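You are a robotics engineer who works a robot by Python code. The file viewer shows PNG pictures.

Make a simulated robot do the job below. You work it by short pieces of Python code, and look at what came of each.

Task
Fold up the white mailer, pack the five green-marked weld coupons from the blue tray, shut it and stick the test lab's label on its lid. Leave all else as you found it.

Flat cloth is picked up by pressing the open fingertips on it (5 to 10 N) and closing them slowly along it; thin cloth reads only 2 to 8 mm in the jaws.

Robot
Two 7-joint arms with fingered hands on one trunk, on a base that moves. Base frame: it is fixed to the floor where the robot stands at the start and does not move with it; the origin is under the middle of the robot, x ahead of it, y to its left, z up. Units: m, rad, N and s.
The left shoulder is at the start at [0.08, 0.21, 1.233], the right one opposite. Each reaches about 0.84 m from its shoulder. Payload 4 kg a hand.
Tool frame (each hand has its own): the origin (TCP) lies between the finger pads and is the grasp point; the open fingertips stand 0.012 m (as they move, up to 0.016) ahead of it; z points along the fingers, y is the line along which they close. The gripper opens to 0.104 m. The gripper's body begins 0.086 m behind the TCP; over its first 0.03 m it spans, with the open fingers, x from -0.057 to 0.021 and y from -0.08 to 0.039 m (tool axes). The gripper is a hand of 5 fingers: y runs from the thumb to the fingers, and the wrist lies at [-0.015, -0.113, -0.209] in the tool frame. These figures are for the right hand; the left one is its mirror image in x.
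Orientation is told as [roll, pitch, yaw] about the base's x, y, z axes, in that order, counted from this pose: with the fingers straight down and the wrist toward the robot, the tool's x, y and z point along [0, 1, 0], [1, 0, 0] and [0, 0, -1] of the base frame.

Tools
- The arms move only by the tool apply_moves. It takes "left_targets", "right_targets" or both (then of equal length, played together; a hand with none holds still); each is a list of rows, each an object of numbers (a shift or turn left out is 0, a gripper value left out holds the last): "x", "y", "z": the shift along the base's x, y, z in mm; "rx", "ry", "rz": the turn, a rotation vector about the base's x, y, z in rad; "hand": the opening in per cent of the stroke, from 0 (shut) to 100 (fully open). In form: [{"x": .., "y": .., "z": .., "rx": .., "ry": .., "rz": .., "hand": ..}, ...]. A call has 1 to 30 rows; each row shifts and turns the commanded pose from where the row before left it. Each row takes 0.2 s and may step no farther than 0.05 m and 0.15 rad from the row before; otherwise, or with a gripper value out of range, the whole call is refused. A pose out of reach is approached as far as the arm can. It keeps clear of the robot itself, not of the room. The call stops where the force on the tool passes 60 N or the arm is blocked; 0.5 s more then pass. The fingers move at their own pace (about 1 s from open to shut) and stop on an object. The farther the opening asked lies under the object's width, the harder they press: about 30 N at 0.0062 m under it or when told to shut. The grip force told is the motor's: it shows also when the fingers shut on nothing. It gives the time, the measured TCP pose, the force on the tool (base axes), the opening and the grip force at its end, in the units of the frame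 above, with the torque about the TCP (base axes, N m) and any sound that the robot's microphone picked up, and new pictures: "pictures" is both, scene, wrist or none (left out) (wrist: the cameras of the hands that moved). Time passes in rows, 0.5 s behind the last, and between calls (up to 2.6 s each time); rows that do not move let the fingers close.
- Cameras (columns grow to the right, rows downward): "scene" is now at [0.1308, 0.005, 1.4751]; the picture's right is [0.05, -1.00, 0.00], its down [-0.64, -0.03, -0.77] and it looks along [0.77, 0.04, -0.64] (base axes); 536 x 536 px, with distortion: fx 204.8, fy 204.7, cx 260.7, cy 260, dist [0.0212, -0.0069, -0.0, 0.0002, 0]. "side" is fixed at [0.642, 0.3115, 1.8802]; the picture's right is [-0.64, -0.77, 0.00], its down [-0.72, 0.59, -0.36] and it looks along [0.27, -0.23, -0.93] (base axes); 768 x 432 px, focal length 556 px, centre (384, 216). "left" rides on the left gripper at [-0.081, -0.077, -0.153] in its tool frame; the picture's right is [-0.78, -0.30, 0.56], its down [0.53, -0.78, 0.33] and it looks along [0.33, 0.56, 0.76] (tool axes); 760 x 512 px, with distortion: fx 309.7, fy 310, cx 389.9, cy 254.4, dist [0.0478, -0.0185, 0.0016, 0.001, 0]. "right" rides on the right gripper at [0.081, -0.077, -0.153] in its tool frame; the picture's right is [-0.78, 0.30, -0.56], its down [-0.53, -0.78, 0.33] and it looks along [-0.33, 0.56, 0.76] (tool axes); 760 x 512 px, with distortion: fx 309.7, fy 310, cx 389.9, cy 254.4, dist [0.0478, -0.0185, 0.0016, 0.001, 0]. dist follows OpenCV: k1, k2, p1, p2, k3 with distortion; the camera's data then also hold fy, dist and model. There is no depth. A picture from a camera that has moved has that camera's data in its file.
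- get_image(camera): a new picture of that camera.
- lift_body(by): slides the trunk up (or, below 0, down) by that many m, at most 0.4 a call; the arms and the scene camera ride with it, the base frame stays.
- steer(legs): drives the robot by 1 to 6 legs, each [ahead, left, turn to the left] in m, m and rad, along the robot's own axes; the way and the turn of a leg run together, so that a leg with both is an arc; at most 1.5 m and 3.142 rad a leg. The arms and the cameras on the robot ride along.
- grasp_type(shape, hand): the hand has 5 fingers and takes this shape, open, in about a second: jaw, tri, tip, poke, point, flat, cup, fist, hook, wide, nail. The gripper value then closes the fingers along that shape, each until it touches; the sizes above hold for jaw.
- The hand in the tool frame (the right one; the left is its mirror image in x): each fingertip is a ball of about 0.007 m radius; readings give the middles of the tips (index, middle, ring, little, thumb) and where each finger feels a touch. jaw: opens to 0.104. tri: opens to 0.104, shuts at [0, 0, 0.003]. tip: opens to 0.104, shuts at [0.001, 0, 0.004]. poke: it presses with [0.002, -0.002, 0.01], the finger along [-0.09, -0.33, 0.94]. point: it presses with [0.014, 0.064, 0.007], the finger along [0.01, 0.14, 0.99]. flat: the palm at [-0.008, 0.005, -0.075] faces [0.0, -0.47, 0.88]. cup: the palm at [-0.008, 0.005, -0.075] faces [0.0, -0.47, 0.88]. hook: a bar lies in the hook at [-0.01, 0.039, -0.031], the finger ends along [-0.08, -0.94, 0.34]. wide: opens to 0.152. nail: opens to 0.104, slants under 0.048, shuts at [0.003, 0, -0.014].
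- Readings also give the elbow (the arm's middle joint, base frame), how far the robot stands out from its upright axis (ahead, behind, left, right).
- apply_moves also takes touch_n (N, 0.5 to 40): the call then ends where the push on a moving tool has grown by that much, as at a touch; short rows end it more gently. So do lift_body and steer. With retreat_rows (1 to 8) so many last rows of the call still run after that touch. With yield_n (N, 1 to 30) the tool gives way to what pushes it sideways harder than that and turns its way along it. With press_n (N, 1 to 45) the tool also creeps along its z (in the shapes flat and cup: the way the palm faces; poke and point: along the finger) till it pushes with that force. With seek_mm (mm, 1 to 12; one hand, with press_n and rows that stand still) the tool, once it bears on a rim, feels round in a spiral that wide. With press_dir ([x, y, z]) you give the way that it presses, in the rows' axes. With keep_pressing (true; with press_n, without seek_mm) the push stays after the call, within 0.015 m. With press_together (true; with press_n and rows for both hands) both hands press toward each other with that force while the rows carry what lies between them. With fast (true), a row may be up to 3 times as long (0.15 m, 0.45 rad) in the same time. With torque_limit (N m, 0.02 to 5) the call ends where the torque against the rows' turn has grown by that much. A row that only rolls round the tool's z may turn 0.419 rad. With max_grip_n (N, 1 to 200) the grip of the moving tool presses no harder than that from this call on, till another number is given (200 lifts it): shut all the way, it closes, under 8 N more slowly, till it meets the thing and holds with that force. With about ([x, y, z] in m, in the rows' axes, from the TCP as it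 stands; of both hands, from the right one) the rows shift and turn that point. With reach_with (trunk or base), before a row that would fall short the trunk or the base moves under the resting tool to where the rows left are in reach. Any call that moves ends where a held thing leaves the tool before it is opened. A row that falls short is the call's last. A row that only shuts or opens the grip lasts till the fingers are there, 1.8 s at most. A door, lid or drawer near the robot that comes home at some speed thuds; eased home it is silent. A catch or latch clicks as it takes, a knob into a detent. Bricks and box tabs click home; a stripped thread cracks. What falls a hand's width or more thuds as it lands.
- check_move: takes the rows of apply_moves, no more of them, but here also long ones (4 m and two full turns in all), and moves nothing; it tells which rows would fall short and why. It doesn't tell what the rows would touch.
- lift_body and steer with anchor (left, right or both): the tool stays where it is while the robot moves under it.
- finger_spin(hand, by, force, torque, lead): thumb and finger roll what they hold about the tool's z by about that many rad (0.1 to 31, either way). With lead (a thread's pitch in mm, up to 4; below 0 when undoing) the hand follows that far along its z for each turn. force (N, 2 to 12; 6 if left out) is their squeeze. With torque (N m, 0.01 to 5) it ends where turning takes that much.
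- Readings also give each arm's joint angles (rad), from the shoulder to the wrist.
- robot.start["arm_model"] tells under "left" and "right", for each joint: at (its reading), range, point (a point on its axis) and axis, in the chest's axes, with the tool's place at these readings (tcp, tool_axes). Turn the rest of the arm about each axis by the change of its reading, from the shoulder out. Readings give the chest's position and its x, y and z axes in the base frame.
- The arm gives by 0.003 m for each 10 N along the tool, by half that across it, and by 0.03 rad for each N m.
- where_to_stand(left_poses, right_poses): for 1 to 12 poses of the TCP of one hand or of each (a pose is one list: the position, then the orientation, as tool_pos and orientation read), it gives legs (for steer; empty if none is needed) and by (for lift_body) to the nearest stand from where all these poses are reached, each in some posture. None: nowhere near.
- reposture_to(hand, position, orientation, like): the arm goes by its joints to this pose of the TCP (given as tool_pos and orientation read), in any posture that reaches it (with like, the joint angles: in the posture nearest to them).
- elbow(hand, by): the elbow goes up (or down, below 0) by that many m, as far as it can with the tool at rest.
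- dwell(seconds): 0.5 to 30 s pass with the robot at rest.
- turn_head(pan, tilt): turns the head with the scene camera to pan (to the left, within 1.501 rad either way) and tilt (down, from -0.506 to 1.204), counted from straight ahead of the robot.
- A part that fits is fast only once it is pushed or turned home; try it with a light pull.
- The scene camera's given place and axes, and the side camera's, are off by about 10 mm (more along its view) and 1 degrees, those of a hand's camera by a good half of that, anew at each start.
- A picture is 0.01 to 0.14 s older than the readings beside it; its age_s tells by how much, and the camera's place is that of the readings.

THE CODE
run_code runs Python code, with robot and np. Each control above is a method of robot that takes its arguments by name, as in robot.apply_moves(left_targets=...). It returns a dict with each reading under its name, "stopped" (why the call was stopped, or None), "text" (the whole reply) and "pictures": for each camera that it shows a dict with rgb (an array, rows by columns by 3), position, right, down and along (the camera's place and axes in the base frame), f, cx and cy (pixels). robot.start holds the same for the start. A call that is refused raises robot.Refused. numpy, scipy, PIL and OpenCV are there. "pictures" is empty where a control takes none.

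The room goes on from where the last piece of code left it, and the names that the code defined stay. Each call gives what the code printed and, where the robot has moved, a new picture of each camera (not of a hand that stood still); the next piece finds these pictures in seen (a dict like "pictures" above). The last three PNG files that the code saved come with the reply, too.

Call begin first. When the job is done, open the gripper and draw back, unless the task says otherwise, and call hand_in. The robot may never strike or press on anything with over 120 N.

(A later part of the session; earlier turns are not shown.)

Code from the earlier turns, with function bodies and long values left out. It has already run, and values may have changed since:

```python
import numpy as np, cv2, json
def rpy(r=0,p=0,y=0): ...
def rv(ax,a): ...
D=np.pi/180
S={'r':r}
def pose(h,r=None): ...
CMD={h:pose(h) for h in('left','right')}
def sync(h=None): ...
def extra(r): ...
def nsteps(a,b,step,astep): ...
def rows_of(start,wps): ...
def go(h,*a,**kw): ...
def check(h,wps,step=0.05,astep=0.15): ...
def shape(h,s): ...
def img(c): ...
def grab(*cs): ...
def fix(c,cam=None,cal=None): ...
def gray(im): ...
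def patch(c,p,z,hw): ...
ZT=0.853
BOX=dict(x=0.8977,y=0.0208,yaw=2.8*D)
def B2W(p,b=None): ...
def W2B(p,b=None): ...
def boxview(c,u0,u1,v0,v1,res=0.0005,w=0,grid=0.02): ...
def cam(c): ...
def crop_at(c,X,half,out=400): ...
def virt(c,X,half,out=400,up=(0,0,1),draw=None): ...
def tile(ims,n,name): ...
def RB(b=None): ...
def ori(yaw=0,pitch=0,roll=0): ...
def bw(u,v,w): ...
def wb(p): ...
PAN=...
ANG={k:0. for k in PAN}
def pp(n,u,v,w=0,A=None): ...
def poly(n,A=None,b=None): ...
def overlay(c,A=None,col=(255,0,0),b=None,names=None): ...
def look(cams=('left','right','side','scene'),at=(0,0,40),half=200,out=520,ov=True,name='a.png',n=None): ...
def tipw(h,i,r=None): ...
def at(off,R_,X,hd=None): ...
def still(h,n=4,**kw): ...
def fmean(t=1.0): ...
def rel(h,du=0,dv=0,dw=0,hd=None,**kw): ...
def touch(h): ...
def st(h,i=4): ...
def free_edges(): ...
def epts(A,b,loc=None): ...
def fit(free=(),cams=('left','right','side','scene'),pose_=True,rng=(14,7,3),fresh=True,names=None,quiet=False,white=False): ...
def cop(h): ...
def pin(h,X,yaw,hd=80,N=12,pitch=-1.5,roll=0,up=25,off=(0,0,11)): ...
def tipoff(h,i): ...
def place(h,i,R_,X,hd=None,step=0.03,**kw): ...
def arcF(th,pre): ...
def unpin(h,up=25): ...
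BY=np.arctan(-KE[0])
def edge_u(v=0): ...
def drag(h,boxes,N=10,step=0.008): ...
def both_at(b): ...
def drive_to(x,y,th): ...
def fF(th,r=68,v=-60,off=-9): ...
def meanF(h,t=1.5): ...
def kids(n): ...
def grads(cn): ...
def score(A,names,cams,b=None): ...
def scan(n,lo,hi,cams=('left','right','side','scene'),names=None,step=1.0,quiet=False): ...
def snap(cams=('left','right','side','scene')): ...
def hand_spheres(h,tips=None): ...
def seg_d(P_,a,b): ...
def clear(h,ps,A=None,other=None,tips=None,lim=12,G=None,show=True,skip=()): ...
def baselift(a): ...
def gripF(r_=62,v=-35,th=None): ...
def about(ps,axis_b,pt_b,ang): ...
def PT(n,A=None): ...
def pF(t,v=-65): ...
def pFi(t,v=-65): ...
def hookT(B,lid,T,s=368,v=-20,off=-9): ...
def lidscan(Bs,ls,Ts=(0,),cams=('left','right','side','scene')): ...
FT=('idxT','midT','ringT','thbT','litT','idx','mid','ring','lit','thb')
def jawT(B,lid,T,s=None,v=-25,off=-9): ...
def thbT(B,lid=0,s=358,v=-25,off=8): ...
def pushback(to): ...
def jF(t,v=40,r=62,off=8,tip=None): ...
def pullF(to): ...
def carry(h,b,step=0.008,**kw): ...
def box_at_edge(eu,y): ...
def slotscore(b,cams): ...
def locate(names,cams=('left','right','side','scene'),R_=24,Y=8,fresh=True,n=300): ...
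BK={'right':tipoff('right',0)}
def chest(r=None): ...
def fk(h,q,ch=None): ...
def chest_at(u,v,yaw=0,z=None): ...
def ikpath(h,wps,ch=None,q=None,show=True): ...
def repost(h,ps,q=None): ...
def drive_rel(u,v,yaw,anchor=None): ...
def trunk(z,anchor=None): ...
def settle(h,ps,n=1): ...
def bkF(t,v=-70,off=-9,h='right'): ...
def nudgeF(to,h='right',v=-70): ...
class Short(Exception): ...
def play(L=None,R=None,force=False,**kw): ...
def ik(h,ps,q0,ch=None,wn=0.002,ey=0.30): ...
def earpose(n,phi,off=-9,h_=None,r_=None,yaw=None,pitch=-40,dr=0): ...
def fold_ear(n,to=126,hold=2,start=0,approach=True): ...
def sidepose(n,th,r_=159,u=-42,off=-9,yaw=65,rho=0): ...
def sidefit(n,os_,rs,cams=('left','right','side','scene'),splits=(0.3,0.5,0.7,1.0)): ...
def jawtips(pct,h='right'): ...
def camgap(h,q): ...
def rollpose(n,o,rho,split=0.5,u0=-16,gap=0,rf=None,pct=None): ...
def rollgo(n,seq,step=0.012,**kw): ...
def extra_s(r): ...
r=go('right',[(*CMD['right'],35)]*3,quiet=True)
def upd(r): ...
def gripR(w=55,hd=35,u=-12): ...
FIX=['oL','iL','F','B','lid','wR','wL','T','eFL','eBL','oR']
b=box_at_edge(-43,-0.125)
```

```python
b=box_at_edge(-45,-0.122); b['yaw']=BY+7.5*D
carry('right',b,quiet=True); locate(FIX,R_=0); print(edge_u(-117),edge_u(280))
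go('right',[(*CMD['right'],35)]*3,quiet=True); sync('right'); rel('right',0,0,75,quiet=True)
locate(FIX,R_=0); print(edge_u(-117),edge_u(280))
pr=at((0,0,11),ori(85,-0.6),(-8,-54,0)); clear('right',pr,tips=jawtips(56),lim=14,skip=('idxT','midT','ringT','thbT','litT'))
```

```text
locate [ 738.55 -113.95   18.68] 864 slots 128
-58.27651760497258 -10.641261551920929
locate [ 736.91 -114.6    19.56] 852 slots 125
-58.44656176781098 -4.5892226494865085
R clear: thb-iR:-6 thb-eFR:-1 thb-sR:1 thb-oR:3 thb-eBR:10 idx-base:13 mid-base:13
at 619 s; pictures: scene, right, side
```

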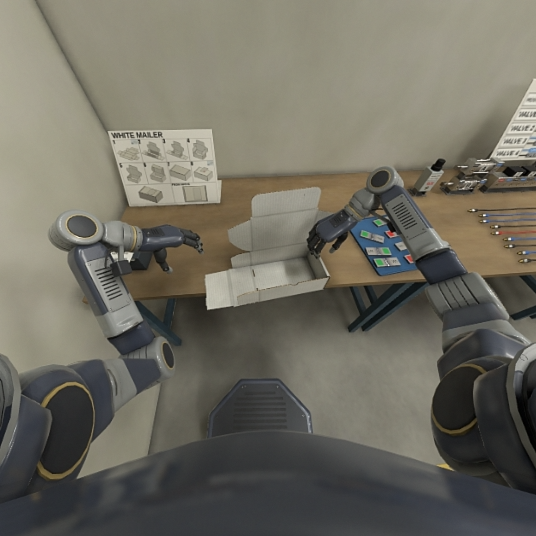

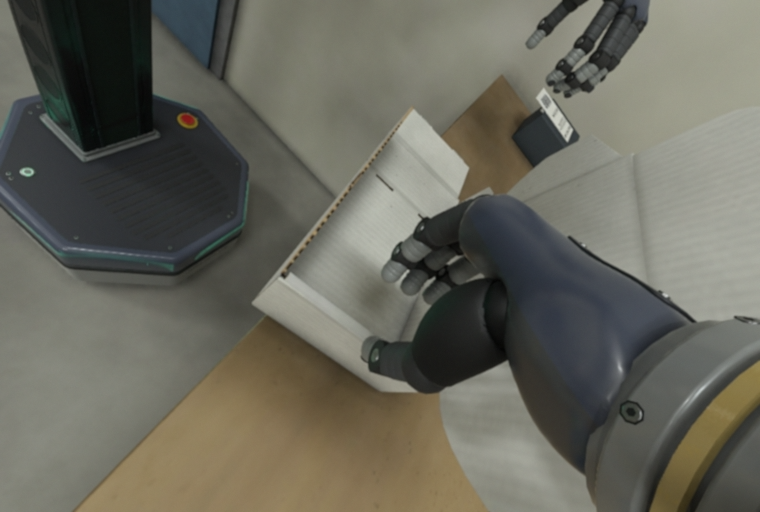

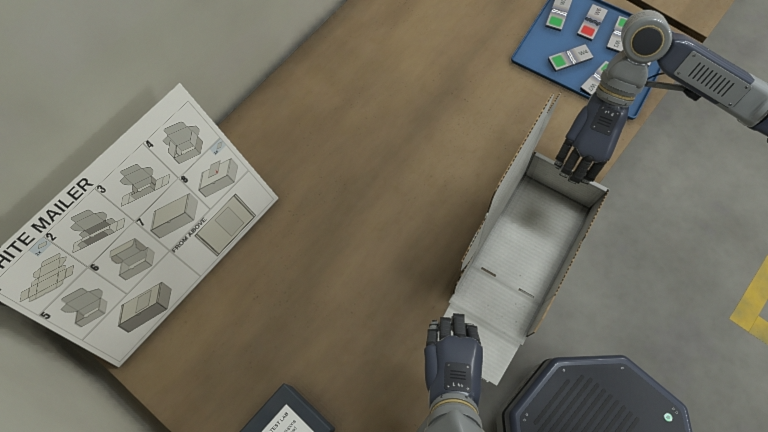

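```python
X,Y,T=S['r']['robot x, y, heading']
def robframe(a,l,z,yaw=0,pitch=0):
    X,Y,T=S['r']['robot x, y, heading']; Rz=rv([0,0,1],T); return (np.array([X,Y,0])+Rz@[a,l,z],rpy(0,pitch*D,T+yaw*D))
go('right',robframe(0.38,-0.20,1.03,60,-5),quiet=True)
go('left',robframe(0.36,0.24,1.05,-45,-15),quiet=True)
drive_rel(-445,5,-2)
shape('left','tip'); go('left',[(*CMD['left'],4)]*2,quiet=True); sync(); BK['left']=tipoff('left',0)
go('right',[at((0,0,11),ori(70,-0.6),(-15,-60,125),56),at((0,0,11),ori(85,-0.6),(-8,-43,120),56)],quiet=True)
locate(FIX,R_=0)
pin('right',(-8,-43),85,hd=56,N=20,pitch=-0.8,up=30)
locate(FIX,R_=0)
q=np.array([-0.8,0.3,0.4,1.4,-1.4,-1.7,1.5])
for n in('eBL','eFL'):
    for ph in(0,60,128):
        q,e=ik('left',earpose(n,ph),q,ey=0.32); print(n,ph,np.round(q,2),round(e,3),camgap('left',q),np.round(wb(fk('left',q)[2][3])),end=' '); clear('left',earpose(n,ph),{n:ph},other=pose('right'),lim=10)
```

```text
base [-448.    7.    0.] -1.9 None
locate [ 737.37 -115.21   19.54] 827 slots 122
pin right [ -6.8 -42.6  12.1] [-0.5, -0.3, 22.3] cop -30 [True, True, False, False, True] [0.62, 0.66, -1.253, 1.424, 1.147, -1.246, -0.977]
locate [ 737.01 -114.57   19.3 ] 866 slots 130
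eBL 0 [-1.85 -0.81  1.57  1.19 -0.96  1.39  1.24] 0.134 89 [-319.  425.  217.] L clear: idx-eBL:-4 idxT-eBL:-1 thbT-eBL:4
eBL 60 [-1.85 -0.72  1.57  1.19 -0.97  1.22  1.34] 0.029 98 [-325.  406.  198.] L clear: idx-eBL:0 idxT-eBL:0
eBL 128 [-1.51 -0.38  1.4   1.51 -1.39  0.85  1.61] 0.0 114 [-388.  324.  146.] L clear: idxT-eBL:0 idx-eBL:2 mid-eBL:9
eFL 0 [-0.58 -0.75  0.57  1.81 -0.99  0.6   1.21] 0.0 117 [-548.  327.  214.] L clear: idxT-eFL:0 idx-eFL:1 mid-eFL:5
eFL 60 [-1.16 -0.43  1.28  1.52 -1.34  1.15  1.49] 0.0 101 [-431.  325.  153.] L clear: idxT-eFL:-1 idx-eFL:1
eFL 128 [-1.79 -0.51  1.61  1.35 -1.24  1.26  1.46] 0.001 94 [-349.  358.  161.] L clear: idx-eFL:0 idxT-eFL:0
at 636 s; pictures: scene, right, left, side
```

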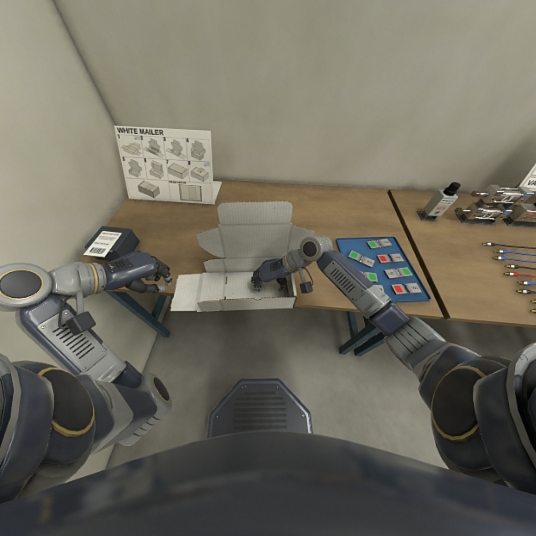

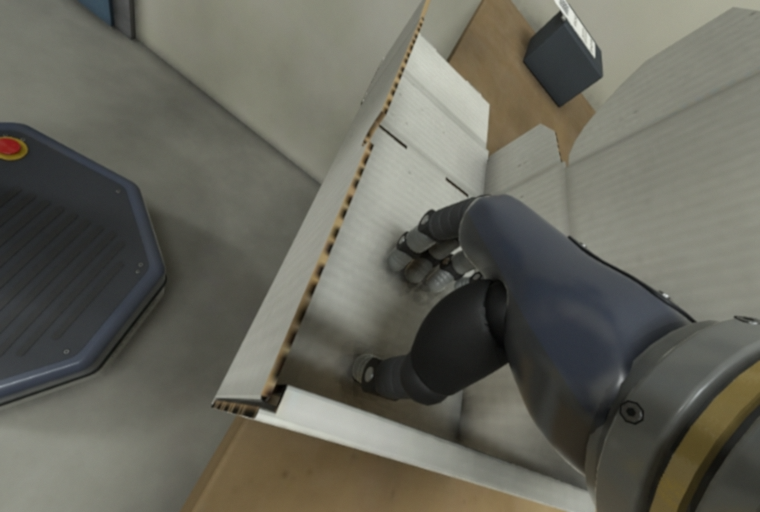

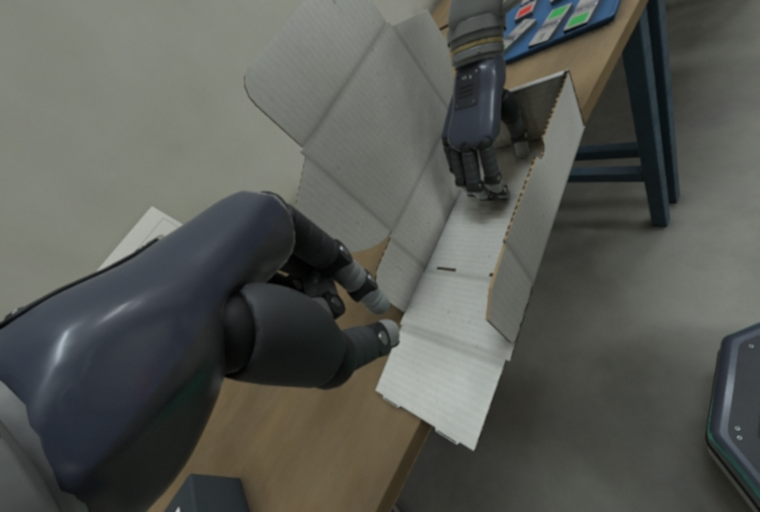

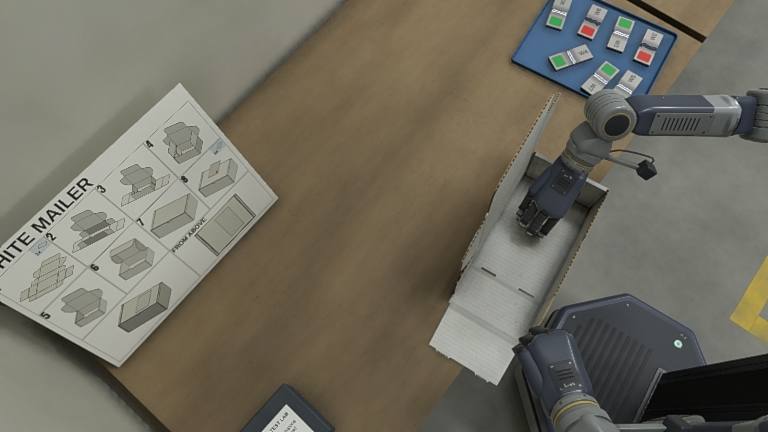

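```python
sync('right'); p,R_=CMD['right']; go('right',[(p,rv(R_[:,0],0)@ori(85,0.5))]*5,press_n=20,keep_pressing=True,quiet=True); fmean(1); print(cop('right'))
QS=np.array([0.8,0.4,-0.4,1.3,1.4,-1.7,-1.5])
for ch in (None,chest_at(-390,5,-2)):
  q=QS
  for n in('eBL','eFL'):
    for ph in(0,60,128):
        q,e=ik('left',earpose(n,ph),q,ch,ey=0.30); print(n,ph,np.round(q,2),round(e,3),camgap('left',q),np.round(wb(fk('left',q,ch)[2][3])))
print(S['r']['left_joint angles'],wb([0.70,0.40,ZT]),wb([0.815,0.42,ZT]))
```

```text
7.962259718972185
eBL 0 [ 0.4   1.04 -0.77  0.05  1.86 -1.85 -2.2 ] 0.017 75 [-137.  316.  259.]
eBL 60 [ 0.73  0.45 -0.46  1.02  1.52 -1.65 -1.73] 0.0 63 [-284.  291.  145.]
eBL 128 [ 0.47  0.01 -0.17  1.51  1.35 -1.22 -1.54] 0.0 96 [-381.  207.  123.]
eFL 0 [-0.48 -0.7   0.56  1.81  2.03 -0.67 -1.86] 0.0 117 [-551.  302.  205.]
eFL 60 [-1.1  -0.35  1.31  1.52  1.72 -1.23 -1.63] 0.0 95 [-428.  301.  143.]
eFL 128 [-1.79 -0.49  1.64  1.35  1.88 -1.28 -1.68] 0.001 92 [-350.  352.  158.]
eBL 0 [ 0.68  0.86 -1.03  0.5   1.99 -1.8  -2.05] 0.0 67 [-140.  358.  220.]
eBL 60 [ 1.15  0.31 -0.85  1.26  1.56 -1.67 -1.69] 0.0 60 [-284.  289.  134.]
eBL 128 [-0.89 -0.37  0.89  1.67  1.68 -0.92 -1.56] 0.0 111 [-391.  299.  148.]
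eFL 0 [-0.39 -0.9   0.45  1.86  2.25 -0.69 -2.11] 0.0 117 [-533.  305.  251.]
eFL 60 [-0.71 -0.48  0.93  1.66  1.79 -1.22 -1.7 ] 0.0 97 [-426.  302.  163.]
eFL 128 [-1.26 -0.32  1.34  1.53  1.67 -1.45 -1.65] 0.0 79 [-351.  301.  140.]
[0.731, 0.236, -0.01, 2.164, 1.049, -2.016, -0.827] [135.1617 497.8778   0.    ] [250.3084 478.7405   0.    ]
at 639 s; pictures: scene, side
```

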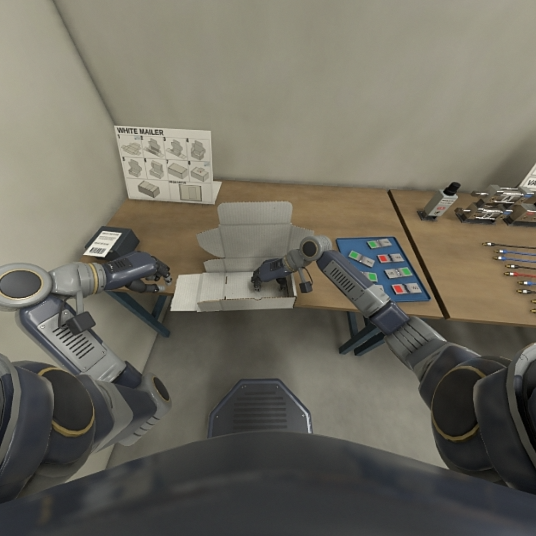

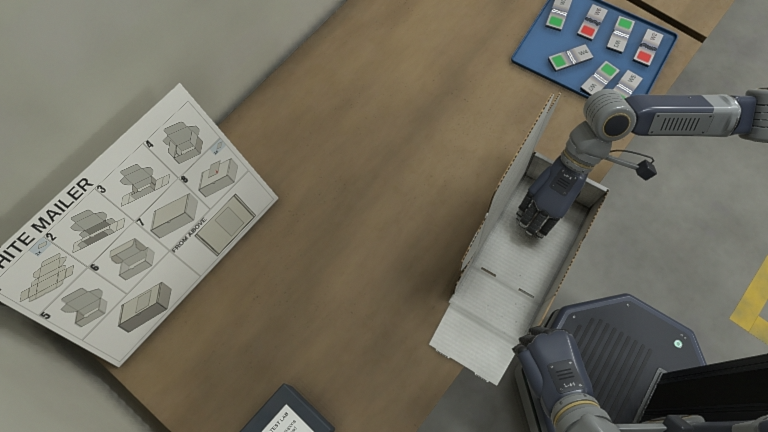

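```python
scan('F',80,98); lidscan(np.arange(82,96,1),np.arange(-6,6,2),(-4,0,4))
hv=at(BK['left'],ori(-40,-40),(-130,215,110)); q,e=ik('left',hv,np.array([0.3,-0.5,0.0,1.9,1.8,-1.0,-1.6]),ey=0.30); print(np.round(q,2),e,np.round(wb(fk('left',q)[2][3])))
repost('left',hv,q)
check('left',[earpose('eFL',0,off=-22)]+[earpose('eFL',p) for p in(0,30,60,90,110,128)])
fold_ear('eFL',to=128,approach=False); scan('F',80,98)
look(('right','side','scene','left'),at=(0,110,40),half=130)
```

```text
scan F [(89.0, 172)]
B,lid,T 88.0 -2.0 3.0 214
[-0.43 -0.87  0.82  2.    2.04 -0.95 -1.66] 6.461416235288186e-06 [-585.  304.  240.]
repost [-0.36 -0.82  0.82  2.    1.98 -1.02 -1.64] None [-581.  285.  227.]
left every row is in reach
left fingertips at the last pose, as now bent (base frame): [[0.681, -0.042, 0.895], [0.669, 0.0, 0.926], [0.679, 0.014, 0.93], [0.687, 0.025, 0.935], [0.675, -0.028, 0.883]]
30 [-1.4  -0.36 -0.9 ] [[0.0032, 0.011, 0.0101], None, None, None, None]
60 [-0.57  0.2   0.6 ] [[-0.0039, 0.012, 0.0129], None, None, None, None]
128 {'left': array([0.61, 0.53, 0.7 ]), 'right': array([-1.44, -1.4 , 20.8 ])} [[-0.0036, 0.0145, 0.0096], None, None, None, None]
scan eFL [(126.0, 36), (110.0, 29), (118.0, 27)]
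scan eFL [(92.0, 48), (67.0, 15)]
scan F [(89.0, 153)]
at 656 s; pictures: scene, left, side, a.png
```

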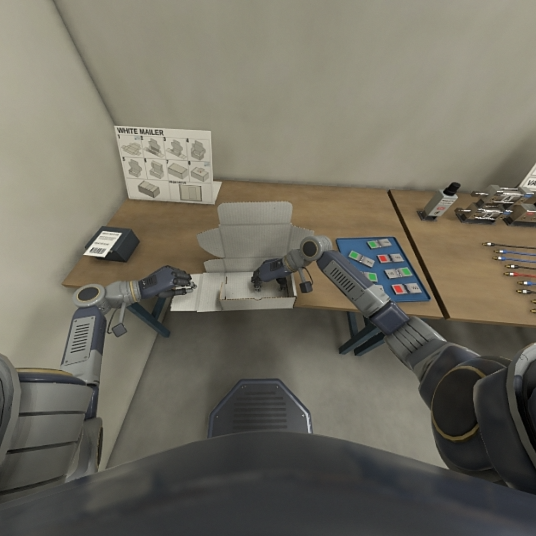

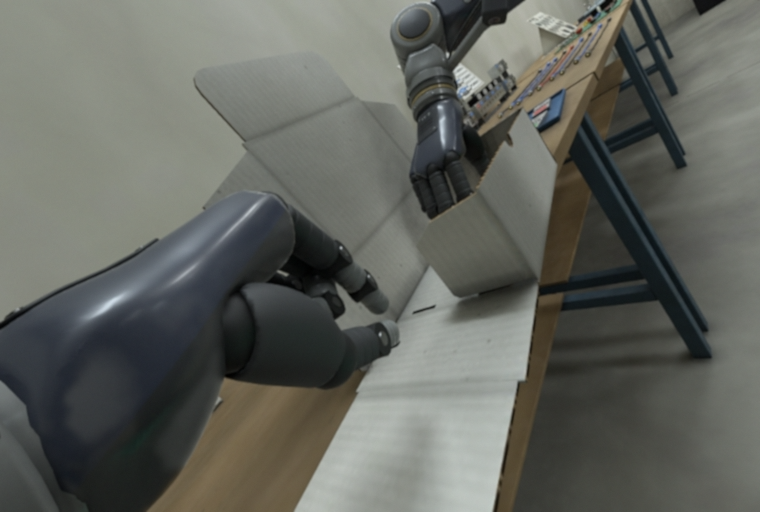

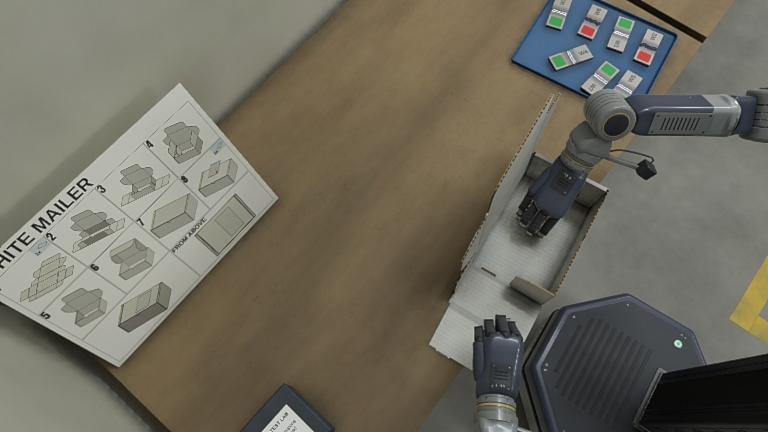

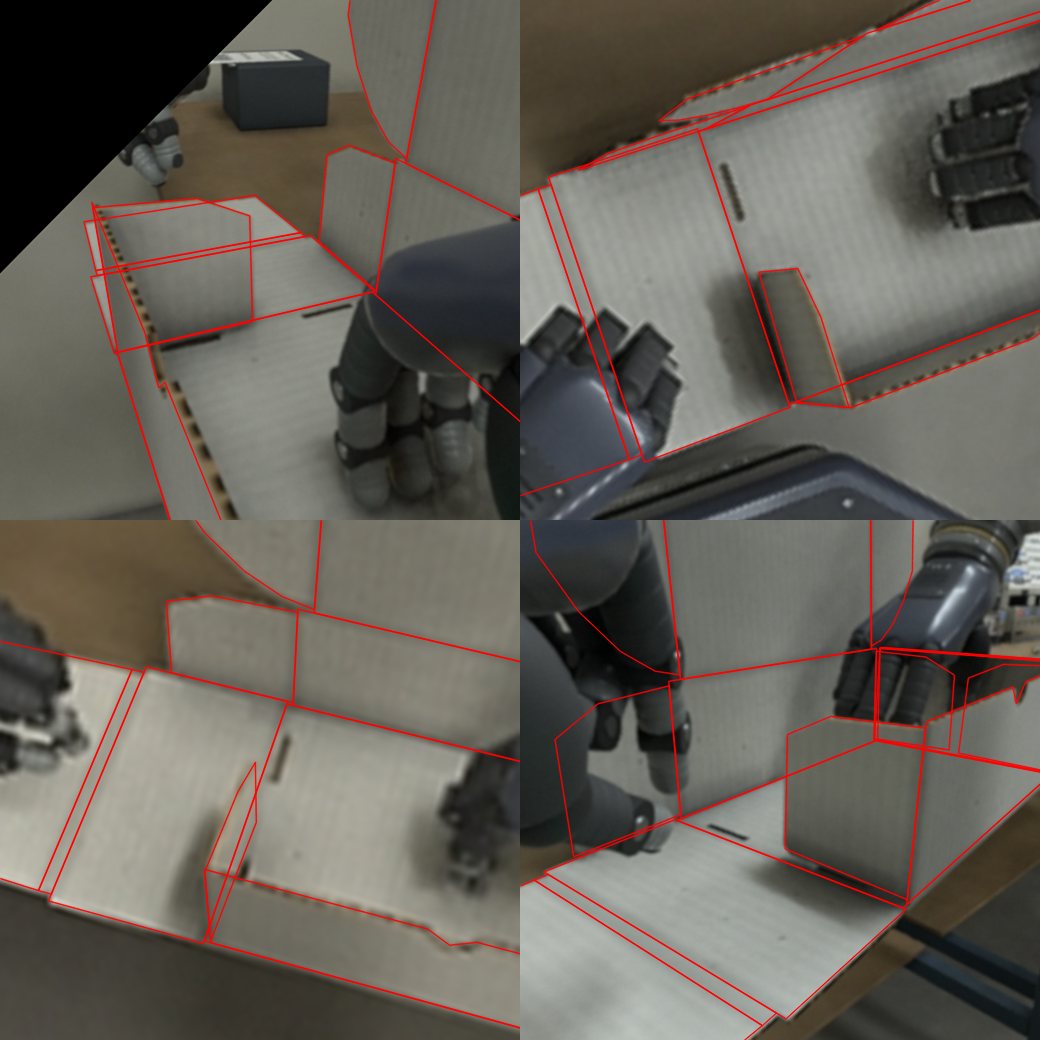

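```python
sync(); rel('left',0,30,50,quiet=True)
drive_rel(-380,15,-2,'right'); still('right',4,press_n=20,keep_pressing=True,quiet=True); locate(FIX,R_=0)
_ep=earpose
def earpose(n,phi,**kw):
    if n[1]=='B' and 'yaw' not in kw: kw['yaw']=np.interp(phi,[0,40,90,125],[98,88,72,70])
    return _ep(n,phi,**kw)
for ph in(0,30,60,90,110,128): print(ph,end=' '); clear('left',earpose('eBL',ph),{'eBL':ph},other=pose('right'),lim=12)
hv=at(BK['left'],ori(-80,-35),(30,240,120)); q,e=ik('left',hv,QS,ey=0.31); print(np.round(q,2),e,camgap('left',q),np.round(wb(fk('left',q)[2][3])))
repost('left',hv,q)
check('left',[earpose('eBL',0,dr=45,off=-18,h_=90),earpose('eBL',0,dr=40,off=-18)]+[earpose('eBL',p) for p in(0,30,60,90,110,128)])
```

```text
base [-380.   12.    0.] -2.1 None
locate [ 736.76 -114.4    19.53] 788 slots 116
0 L clear: idx-eBL:-4 idxT-eBL:-1 thbT-eBL:3 mid-eBL:11
30 L clear: idx-eBL:-2 idxT-eBL:-2 thbT-eBL:8 mid-eBL:11
60 L clear: idxT-eBL:-2 idx-eBL:-1 mid-eBL:11
90 L clear: idxT-eBL:-2 idx-eBL:0 mid-eBL:11
110 L clear: idxT-eBL:-2 idx-eBL:1 mid-eBL:9
128 L clear: idxT-eBL:-2 idx-eBL:2 mid-eBL:7 ring-eBL:7 lit-wL:9 palm-wL:11
[ 1.35  0.55 -0.97  1.4   1.73 -1.78 -1.48] 0.0001094489255103581 45 [-272.  368.  162.]
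repost [ 1.36  0.55 -0.98  1.41  1.73 -1.78 -1.48] None [-274.  367.  160.]
left every row is in reach
left fingertips at the last pose, as now bent (base frame): [[0.735, -0.023, 0.898], [0.715, 0.017, 0.928], [0.723, 0.033, 0.932], [0.728, 0.044, 0.937], [0.726, -0.01, 0.886]]
at 666 s; pictures: scene, left, side
```

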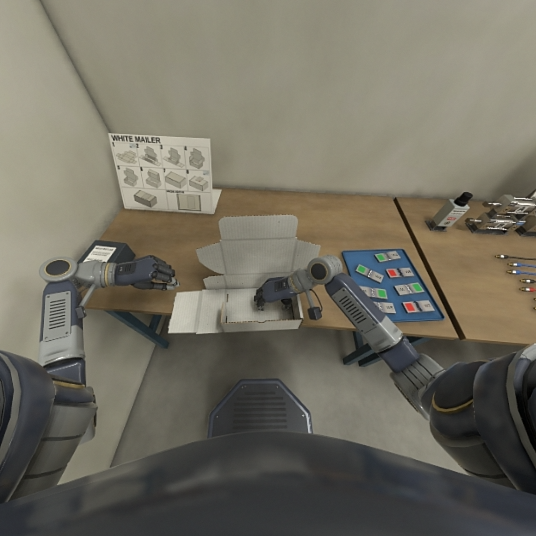

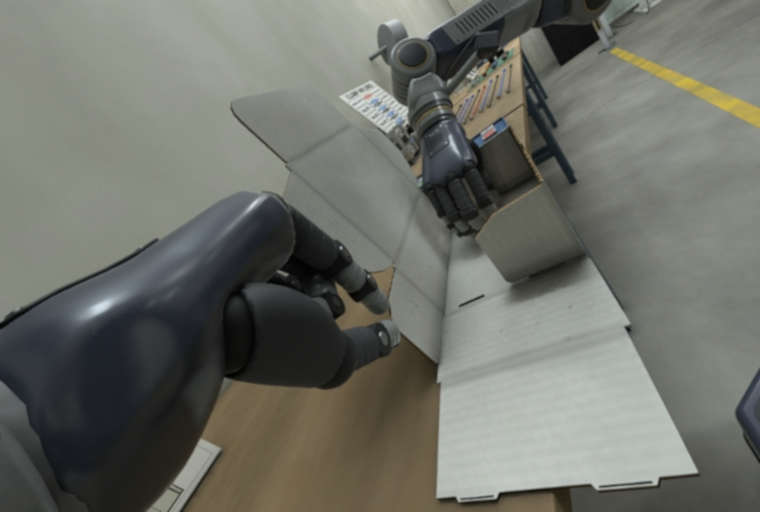

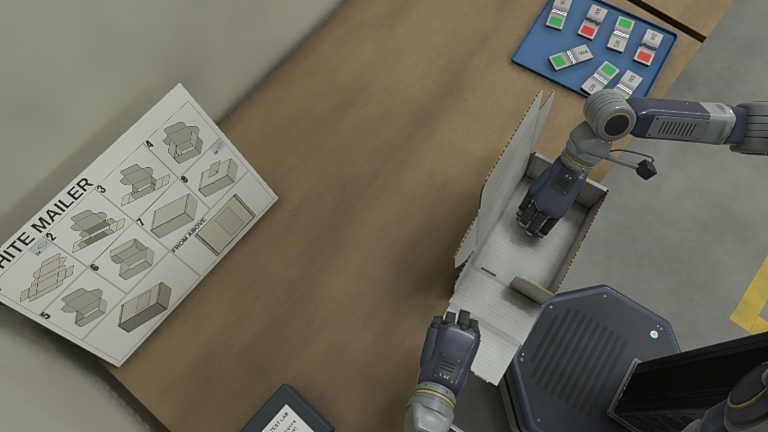

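```python
locate(['oL','iL','F','oR','eFL'],R_=0); lidscan(np.arange(78,96,1),np.arange(-14,6,1),(-4,0,4)); scan('wL',-30,30); scan('wR',-30,30); scan('eBL',-20,30)
print(S['r']['right_contact_force'],touch('right')); clear('right',pose('right'),lim=10,skip=FT)
look(('right','side','scene','left'),at=(60,0,120),half=230)
```

```text
locate [ 737.34 -114.53   19.5 ] 460 slots 100
B,lid,T 85.0 -3.0 3.0 223
scan wL [(-1.0, 73), (30.0, 20)]
scan wR [(0.0, 64), (-14.0, 36)]
scan eBL [(2.0, 86)]
[-1.1, -2.5, 19.8] [None, [-0.0087, 0.0346, 0.0118], None, None, [0.0038, -0.0423, 0.0107]]
R clear:
at 666 s; pictures: a.png
```

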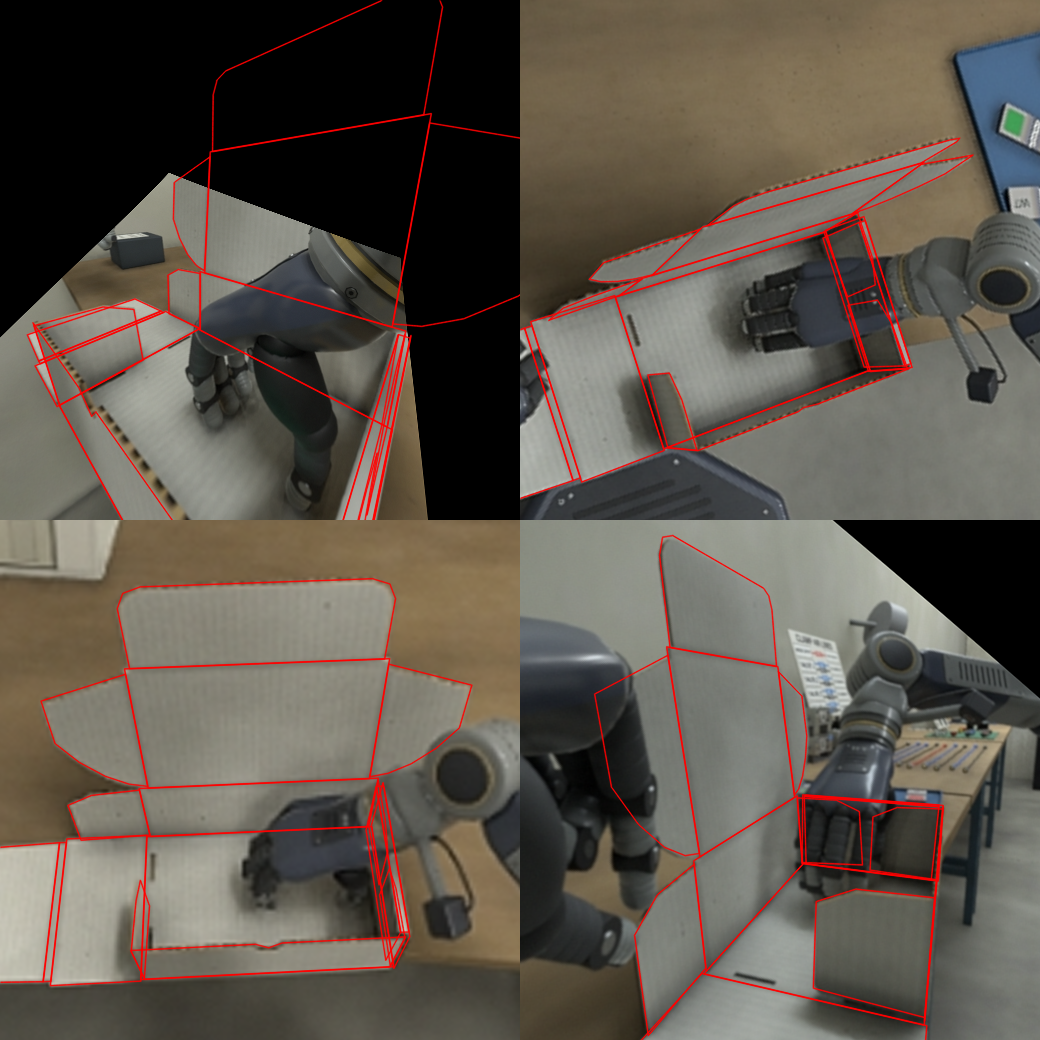

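```python
ANG['wL']=ANG['wR']=0; ANG['eBL']=0; ANG['B']=86.5
fold_ear('eBL',to=127)
lidscan(np.arange(80,96,1),np.arange(-8,6,1),(-4,0,4)); scan('eBL',75,110)
look(('right','side','scene','left'),at=(0,110,40),half=130)
```

```text
30 [-0.09  0.35  0.2 ] [[-0.0063, 0.0207, -0.0118], None, None, None, None]
60 [-0.13  1.74 -0.4 ] [[-0.0037, 0.0177, 0.0065], None, None, None, None]
127 {'left': array([-0.82,  1.88,  0.1 ]), 'right': array([-0.83, -0.55, 19.4 ])} [[0.0052, 0.0115, 0.0121], None, None, None, None]
scan eBL [(130.0, 54)]
scan eBL [(92.0, 82)]
B,lid,T 84.0 -1.0 0.0 219
scan eBL [(91.0, 85)]
at 681 s; pictures: scene, left, side, a.png
```

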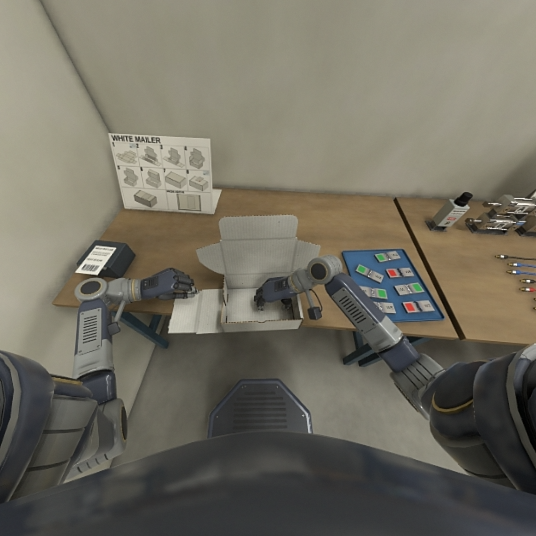

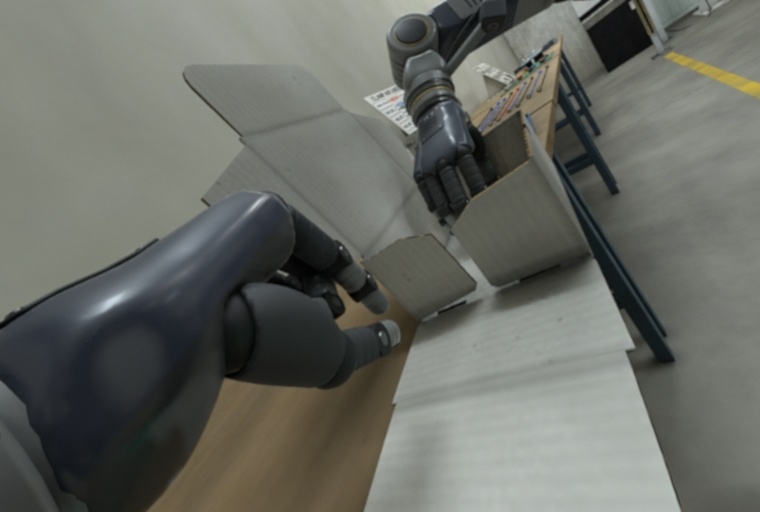

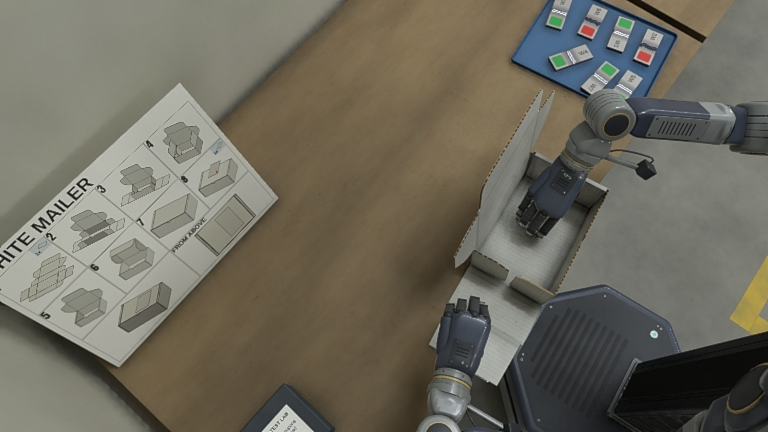

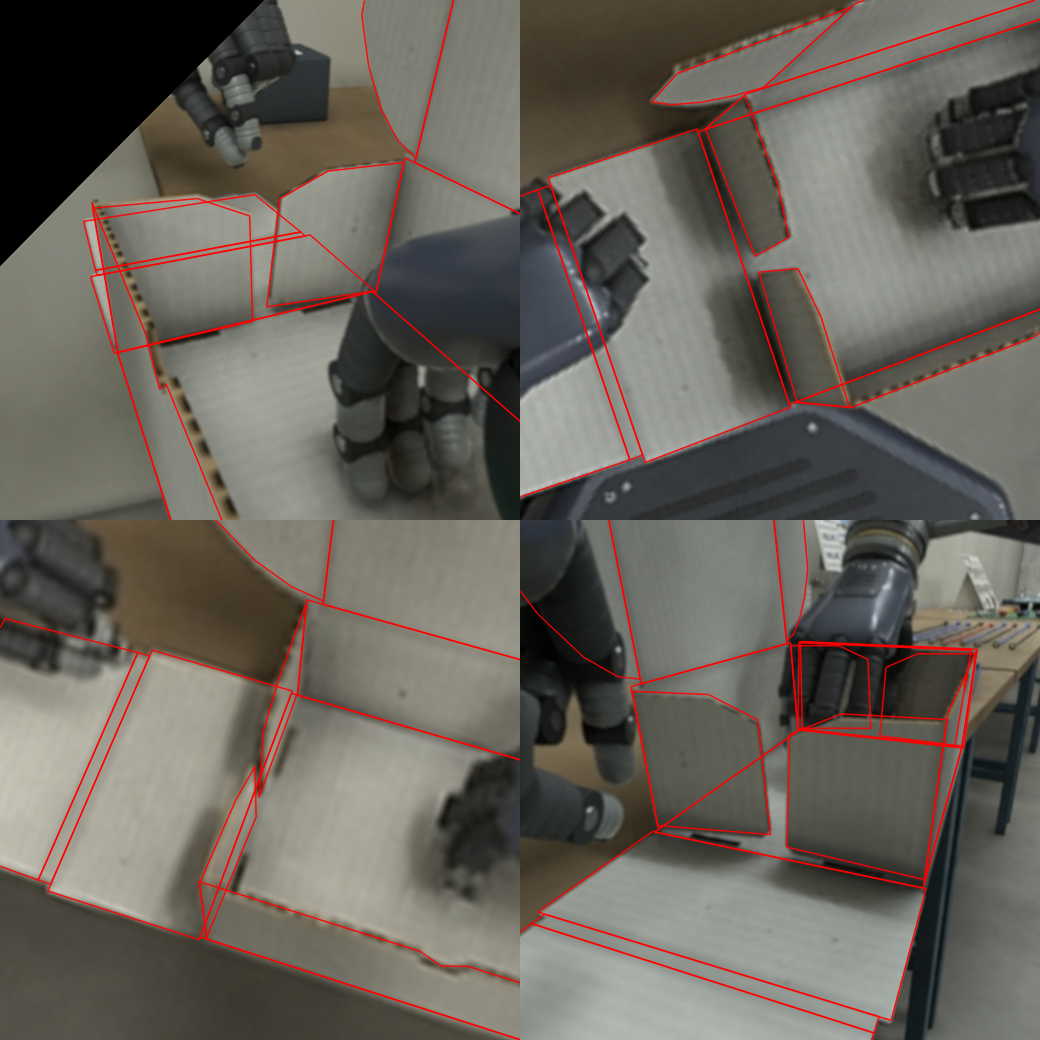

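```python
import inspect,time
print(BOX,ANG)
snap()
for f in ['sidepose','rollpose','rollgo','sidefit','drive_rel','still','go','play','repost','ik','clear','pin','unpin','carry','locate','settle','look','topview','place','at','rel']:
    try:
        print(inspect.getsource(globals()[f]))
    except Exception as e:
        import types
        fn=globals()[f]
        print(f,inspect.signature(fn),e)
```

```text
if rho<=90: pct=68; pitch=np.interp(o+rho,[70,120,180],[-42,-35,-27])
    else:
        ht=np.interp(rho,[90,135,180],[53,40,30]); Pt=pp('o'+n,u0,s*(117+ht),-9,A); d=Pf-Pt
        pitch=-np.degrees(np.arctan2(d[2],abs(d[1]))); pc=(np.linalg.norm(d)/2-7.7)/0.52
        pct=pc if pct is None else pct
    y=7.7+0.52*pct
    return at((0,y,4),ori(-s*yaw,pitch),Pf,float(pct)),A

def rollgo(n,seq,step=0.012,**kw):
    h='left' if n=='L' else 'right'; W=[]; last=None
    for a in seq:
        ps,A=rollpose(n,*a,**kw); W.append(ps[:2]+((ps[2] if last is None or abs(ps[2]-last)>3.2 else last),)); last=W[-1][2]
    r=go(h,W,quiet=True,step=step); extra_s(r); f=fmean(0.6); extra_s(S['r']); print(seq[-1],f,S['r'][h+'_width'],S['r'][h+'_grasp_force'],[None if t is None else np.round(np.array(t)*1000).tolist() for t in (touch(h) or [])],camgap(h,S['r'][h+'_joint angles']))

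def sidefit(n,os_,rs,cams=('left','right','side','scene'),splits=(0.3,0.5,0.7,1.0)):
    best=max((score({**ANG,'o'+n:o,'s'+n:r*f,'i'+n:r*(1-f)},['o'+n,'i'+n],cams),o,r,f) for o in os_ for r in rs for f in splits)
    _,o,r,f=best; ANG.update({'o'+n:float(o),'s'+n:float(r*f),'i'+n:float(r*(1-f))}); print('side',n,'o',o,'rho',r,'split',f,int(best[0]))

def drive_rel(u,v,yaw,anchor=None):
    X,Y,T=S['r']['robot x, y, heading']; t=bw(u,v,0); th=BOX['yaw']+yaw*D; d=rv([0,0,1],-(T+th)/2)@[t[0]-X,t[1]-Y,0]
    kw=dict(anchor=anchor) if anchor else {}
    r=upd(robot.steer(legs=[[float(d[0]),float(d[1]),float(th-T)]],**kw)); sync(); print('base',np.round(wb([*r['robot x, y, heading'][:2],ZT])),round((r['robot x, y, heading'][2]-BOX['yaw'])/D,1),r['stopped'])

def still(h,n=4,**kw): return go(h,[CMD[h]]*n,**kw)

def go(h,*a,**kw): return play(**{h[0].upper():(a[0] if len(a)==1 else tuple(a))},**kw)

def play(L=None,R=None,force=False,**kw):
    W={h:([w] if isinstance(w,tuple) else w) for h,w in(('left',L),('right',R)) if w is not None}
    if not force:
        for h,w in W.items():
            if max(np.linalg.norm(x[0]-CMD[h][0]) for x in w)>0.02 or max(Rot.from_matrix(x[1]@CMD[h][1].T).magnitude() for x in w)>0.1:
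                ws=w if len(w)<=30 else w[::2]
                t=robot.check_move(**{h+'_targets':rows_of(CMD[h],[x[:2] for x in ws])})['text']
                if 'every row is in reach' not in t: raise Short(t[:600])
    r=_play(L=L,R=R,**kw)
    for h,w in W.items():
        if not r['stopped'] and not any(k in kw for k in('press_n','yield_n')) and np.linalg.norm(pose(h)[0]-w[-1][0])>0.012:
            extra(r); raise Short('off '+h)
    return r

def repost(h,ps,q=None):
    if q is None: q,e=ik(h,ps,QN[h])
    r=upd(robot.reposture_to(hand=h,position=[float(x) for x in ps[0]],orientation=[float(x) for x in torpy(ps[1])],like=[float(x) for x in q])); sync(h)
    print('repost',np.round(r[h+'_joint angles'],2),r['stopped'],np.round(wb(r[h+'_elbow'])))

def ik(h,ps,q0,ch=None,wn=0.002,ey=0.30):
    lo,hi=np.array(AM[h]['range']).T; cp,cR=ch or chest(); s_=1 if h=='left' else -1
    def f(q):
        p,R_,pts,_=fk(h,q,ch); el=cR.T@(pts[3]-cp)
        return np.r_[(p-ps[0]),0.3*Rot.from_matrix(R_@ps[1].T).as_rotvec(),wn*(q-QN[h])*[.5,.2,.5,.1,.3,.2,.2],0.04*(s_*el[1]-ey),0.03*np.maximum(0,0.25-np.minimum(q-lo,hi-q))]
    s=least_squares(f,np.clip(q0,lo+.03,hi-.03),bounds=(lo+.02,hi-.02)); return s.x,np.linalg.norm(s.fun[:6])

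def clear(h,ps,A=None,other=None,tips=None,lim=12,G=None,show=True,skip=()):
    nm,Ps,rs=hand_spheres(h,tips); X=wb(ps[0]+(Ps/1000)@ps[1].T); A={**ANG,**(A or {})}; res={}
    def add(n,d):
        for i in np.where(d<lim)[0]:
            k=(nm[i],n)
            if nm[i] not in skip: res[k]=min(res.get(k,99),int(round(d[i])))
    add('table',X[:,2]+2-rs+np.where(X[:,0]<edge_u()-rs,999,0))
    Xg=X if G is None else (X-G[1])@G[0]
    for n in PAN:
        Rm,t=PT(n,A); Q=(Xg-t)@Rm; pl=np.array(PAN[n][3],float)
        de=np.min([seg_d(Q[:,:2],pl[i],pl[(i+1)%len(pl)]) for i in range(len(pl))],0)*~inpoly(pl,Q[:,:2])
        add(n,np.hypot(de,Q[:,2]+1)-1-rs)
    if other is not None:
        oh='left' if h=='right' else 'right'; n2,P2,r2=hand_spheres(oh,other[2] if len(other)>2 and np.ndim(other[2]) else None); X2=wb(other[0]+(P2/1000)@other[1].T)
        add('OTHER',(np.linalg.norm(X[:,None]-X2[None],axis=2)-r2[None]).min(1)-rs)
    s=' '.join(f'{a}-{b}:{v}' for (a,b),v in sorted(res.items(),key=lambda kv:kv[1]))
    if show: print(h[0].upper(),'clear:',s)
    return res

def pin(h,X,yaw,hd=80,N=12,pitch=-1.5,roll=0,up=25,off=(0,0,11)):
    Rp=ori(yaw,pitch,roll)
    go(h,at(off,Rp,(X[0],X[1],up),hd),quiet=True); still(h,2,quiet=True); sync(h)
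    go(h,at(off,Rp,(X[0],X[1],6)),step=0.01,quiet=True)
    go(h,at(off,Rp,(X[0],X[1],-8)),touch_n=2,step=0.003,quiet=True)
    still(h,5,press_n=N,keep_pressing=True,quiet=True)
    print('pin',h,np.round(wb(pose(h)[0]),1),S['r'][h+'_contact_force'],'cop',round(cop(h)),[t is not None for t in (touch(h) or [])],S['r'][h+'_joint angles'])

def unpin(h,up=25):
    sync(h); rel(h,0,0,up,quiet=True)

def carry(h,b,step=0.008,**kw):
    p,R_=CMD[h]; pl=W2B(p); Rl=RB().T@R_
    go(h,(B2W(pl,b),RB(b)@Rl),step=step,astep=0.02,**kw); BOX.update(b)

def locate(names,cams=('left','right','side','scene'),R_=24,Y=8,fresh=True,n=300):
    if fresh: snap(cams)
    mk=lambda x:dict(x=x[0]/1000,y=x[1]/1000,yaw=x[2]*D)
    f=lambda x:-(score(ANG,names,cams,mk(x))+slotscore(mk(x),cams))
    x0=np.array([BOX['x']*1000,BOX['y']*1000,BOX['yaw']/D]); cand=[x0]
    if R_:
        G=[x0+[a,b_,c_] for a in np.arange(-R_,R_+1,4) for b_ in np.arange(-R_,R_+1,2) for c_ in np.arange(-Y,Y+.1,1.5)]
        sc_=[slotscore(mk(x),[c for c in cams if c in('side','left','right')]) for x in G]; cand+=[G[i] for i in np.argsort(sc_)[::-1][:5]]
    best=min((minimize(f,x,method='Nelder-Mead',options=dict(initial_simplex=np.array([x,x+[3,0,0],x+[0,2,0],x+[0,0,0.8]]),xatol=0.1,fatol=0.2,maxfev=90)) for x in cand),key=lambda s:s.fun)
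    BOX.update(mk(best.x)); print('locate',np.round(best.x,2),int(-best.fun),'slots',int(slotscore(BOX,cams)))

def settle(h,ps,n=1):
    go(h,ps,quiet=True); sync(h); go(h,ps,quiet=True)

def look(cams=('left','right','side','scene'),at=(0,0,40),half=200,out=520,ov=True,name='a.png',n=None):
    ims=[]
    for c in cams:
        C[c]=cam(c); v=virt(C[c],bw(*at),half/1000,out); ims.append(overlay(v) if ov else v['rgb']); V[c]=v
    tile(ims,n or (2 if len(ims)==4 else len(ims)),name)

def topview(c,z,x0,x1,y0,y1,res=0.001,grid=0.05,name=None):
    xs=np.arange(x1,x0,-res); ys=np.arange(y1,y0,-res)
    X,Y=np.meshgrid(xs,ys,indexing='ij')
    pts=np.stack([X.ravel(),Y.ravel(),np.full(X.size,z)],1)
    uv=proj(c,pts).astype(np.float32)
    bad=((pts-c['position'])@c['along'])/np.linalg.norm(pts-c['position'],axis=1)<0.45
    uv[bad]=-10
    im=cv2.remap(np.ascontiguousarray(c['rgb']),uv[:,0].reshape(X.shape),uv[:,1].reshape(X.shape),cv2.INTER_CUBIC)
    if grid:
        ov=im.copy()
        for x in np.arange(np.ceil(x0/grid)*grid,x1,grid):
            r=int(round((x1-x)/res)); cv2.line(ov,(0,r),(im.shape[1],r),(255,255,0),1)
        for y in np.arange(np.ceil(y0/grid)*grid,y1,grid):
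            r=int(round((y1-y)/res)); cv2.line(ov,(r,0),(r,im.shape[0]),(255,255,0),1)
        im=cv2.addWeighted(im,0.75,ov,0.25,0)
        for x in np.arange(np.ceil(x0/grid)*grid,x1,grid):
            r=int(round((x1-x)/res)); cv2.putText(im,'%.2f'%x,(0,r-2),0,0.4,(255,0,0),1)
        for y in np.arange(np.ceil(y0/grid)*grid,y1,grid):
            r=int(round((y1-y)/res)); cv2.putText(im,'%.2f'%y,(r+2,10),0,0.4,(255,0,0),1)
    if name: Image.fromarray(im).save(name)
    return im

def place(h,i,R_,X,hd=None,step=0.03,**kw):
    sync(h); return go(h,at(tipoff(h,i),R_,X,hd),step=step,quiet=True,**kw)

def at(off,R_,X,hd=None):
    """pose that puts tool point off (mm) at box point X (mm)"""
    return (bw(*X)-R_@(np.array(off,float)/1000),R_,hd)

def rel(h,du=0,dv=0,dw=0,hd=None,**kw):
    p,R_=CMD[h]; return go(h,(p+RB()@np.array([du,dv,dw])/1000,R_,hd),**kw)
at 681 s; pictures: none, as the robot has not moved
```

```python
print(BOX,ANG)
print(PAN)
look()
```

```text
{'x': np.float64(0.7373390414553642), 'y': np.float64(-0.11452708943414962), 'yaw': np.float64(0.34041874767767144)} {'base': 0.0, 'F': 89.0, 'B': 84.0, 'lid': -1.0, 'T': 0.0, 'eFL': 92.0, 'eBL': 91.0, 'oL': 0, 'sL': 0.0, 'iL': 0, 'wL': 0, 'eFR': 90, 'eBR': 90, 'oR': 90, 'sR': 90, 'iR': 90, 'wR': 0, 'tilt': 0}
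{'base': (None, None, None, [(-74.5, -117), (74.5, -117), (74.5, 117), (-74.5, 117)]), 'F': ('base', (-74.5, 0), (0, 1, 0), [(-74.5, -113.5), (-156.5, -113.5), (-156.5, -11), (-146, 0), (-156.5, 11), (-156.5, 113.5), (-74.5, 113.5)]), 'B': ('base', (74.5, 0), (0, -1, 0), [(74.5, -113.5), (156.5, -113.5), (156.5, 113.5), (74.5, 113.5)]), 'lid': ('B', (156.5, 0), (0, -1, 0), [(156.5, -105), (301.5, -105), (301.5, 105), (156.5, 105)]), 'T': ('lid', (301.5, 0), (0, -1, 0), [(301.5, -101), (360, -101), (373, -95), (378, -82), (378, 82), (373, 95), (360, 101), (301.5, 101)]), 'eFL': ('F', (0, 113.5), (1, 0, 0), [(-77, 113.5), (-77, 184), (-138, 184), (-151, 159), (-154, 113.5)]), 'eBL': ('B', (0, 113.5), (1, 0, 0), [(77, 113.5), (77, 184), (138, 184), (151, 159), (154, 113.5)]), 'oL': ('base', (0, 117), (1, 0, 0), [(-76, 117), (-76, 199.5), (76, 199.5), (76, 117)]), 'sL': ('oL', (0, 199.5), (1, 0, 0), [(-72, 199.5), (-72, 206.5), (72, 206.5), (72, 199.5)]), 'iL': ('sL', (0, 206.5), (1, 0, 0), [(-72, 206.5), (-69, 286), (69, 286), (72, 206.5)]), 'wL': ('lid', (0, 105), (1, 0, 0), [(159, 105), (163, 122), (175, 142), (195, 162), (220, 178), (270, 178), (296, 105)]), 'eFR': ('F', (0, -113.5), (-1, 0, 0), [(-77, -113.5), (-77, -184), (-138, -184), (-151, -159), (-154, -113.5)]), 'eBR': ('B', (0, -113.5), (-1, 0, 0), [(77, -113.5), (77, -184), (138, -184), (151, -159), (154, -113.5)]), 'oR': ('base', (0, -117), (-1, 0, 0), [(-76, -117), (-76, -199.5), (76, -199.5), (76, -117)]), 'sR': ('oR', (0, -199.5), (-1, 0, 0), [(-72, -199.5), (-72, -206.5), (72, -206.5), (72, -199.5)]), 'iR': ('sR', (0, -206.5), (-1, 0, 0), [(-72, -206.5), (-69, -286), (69, -286), (72, -206.5)]), 'wR': ('lid', (0, -105), (-1, 0, 0), [(159, -105), (163, -122), (175, -142), (195, -162), (220, -178), (270, -178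), (296, -105)])}
at 681 s; pictures: a.png
```

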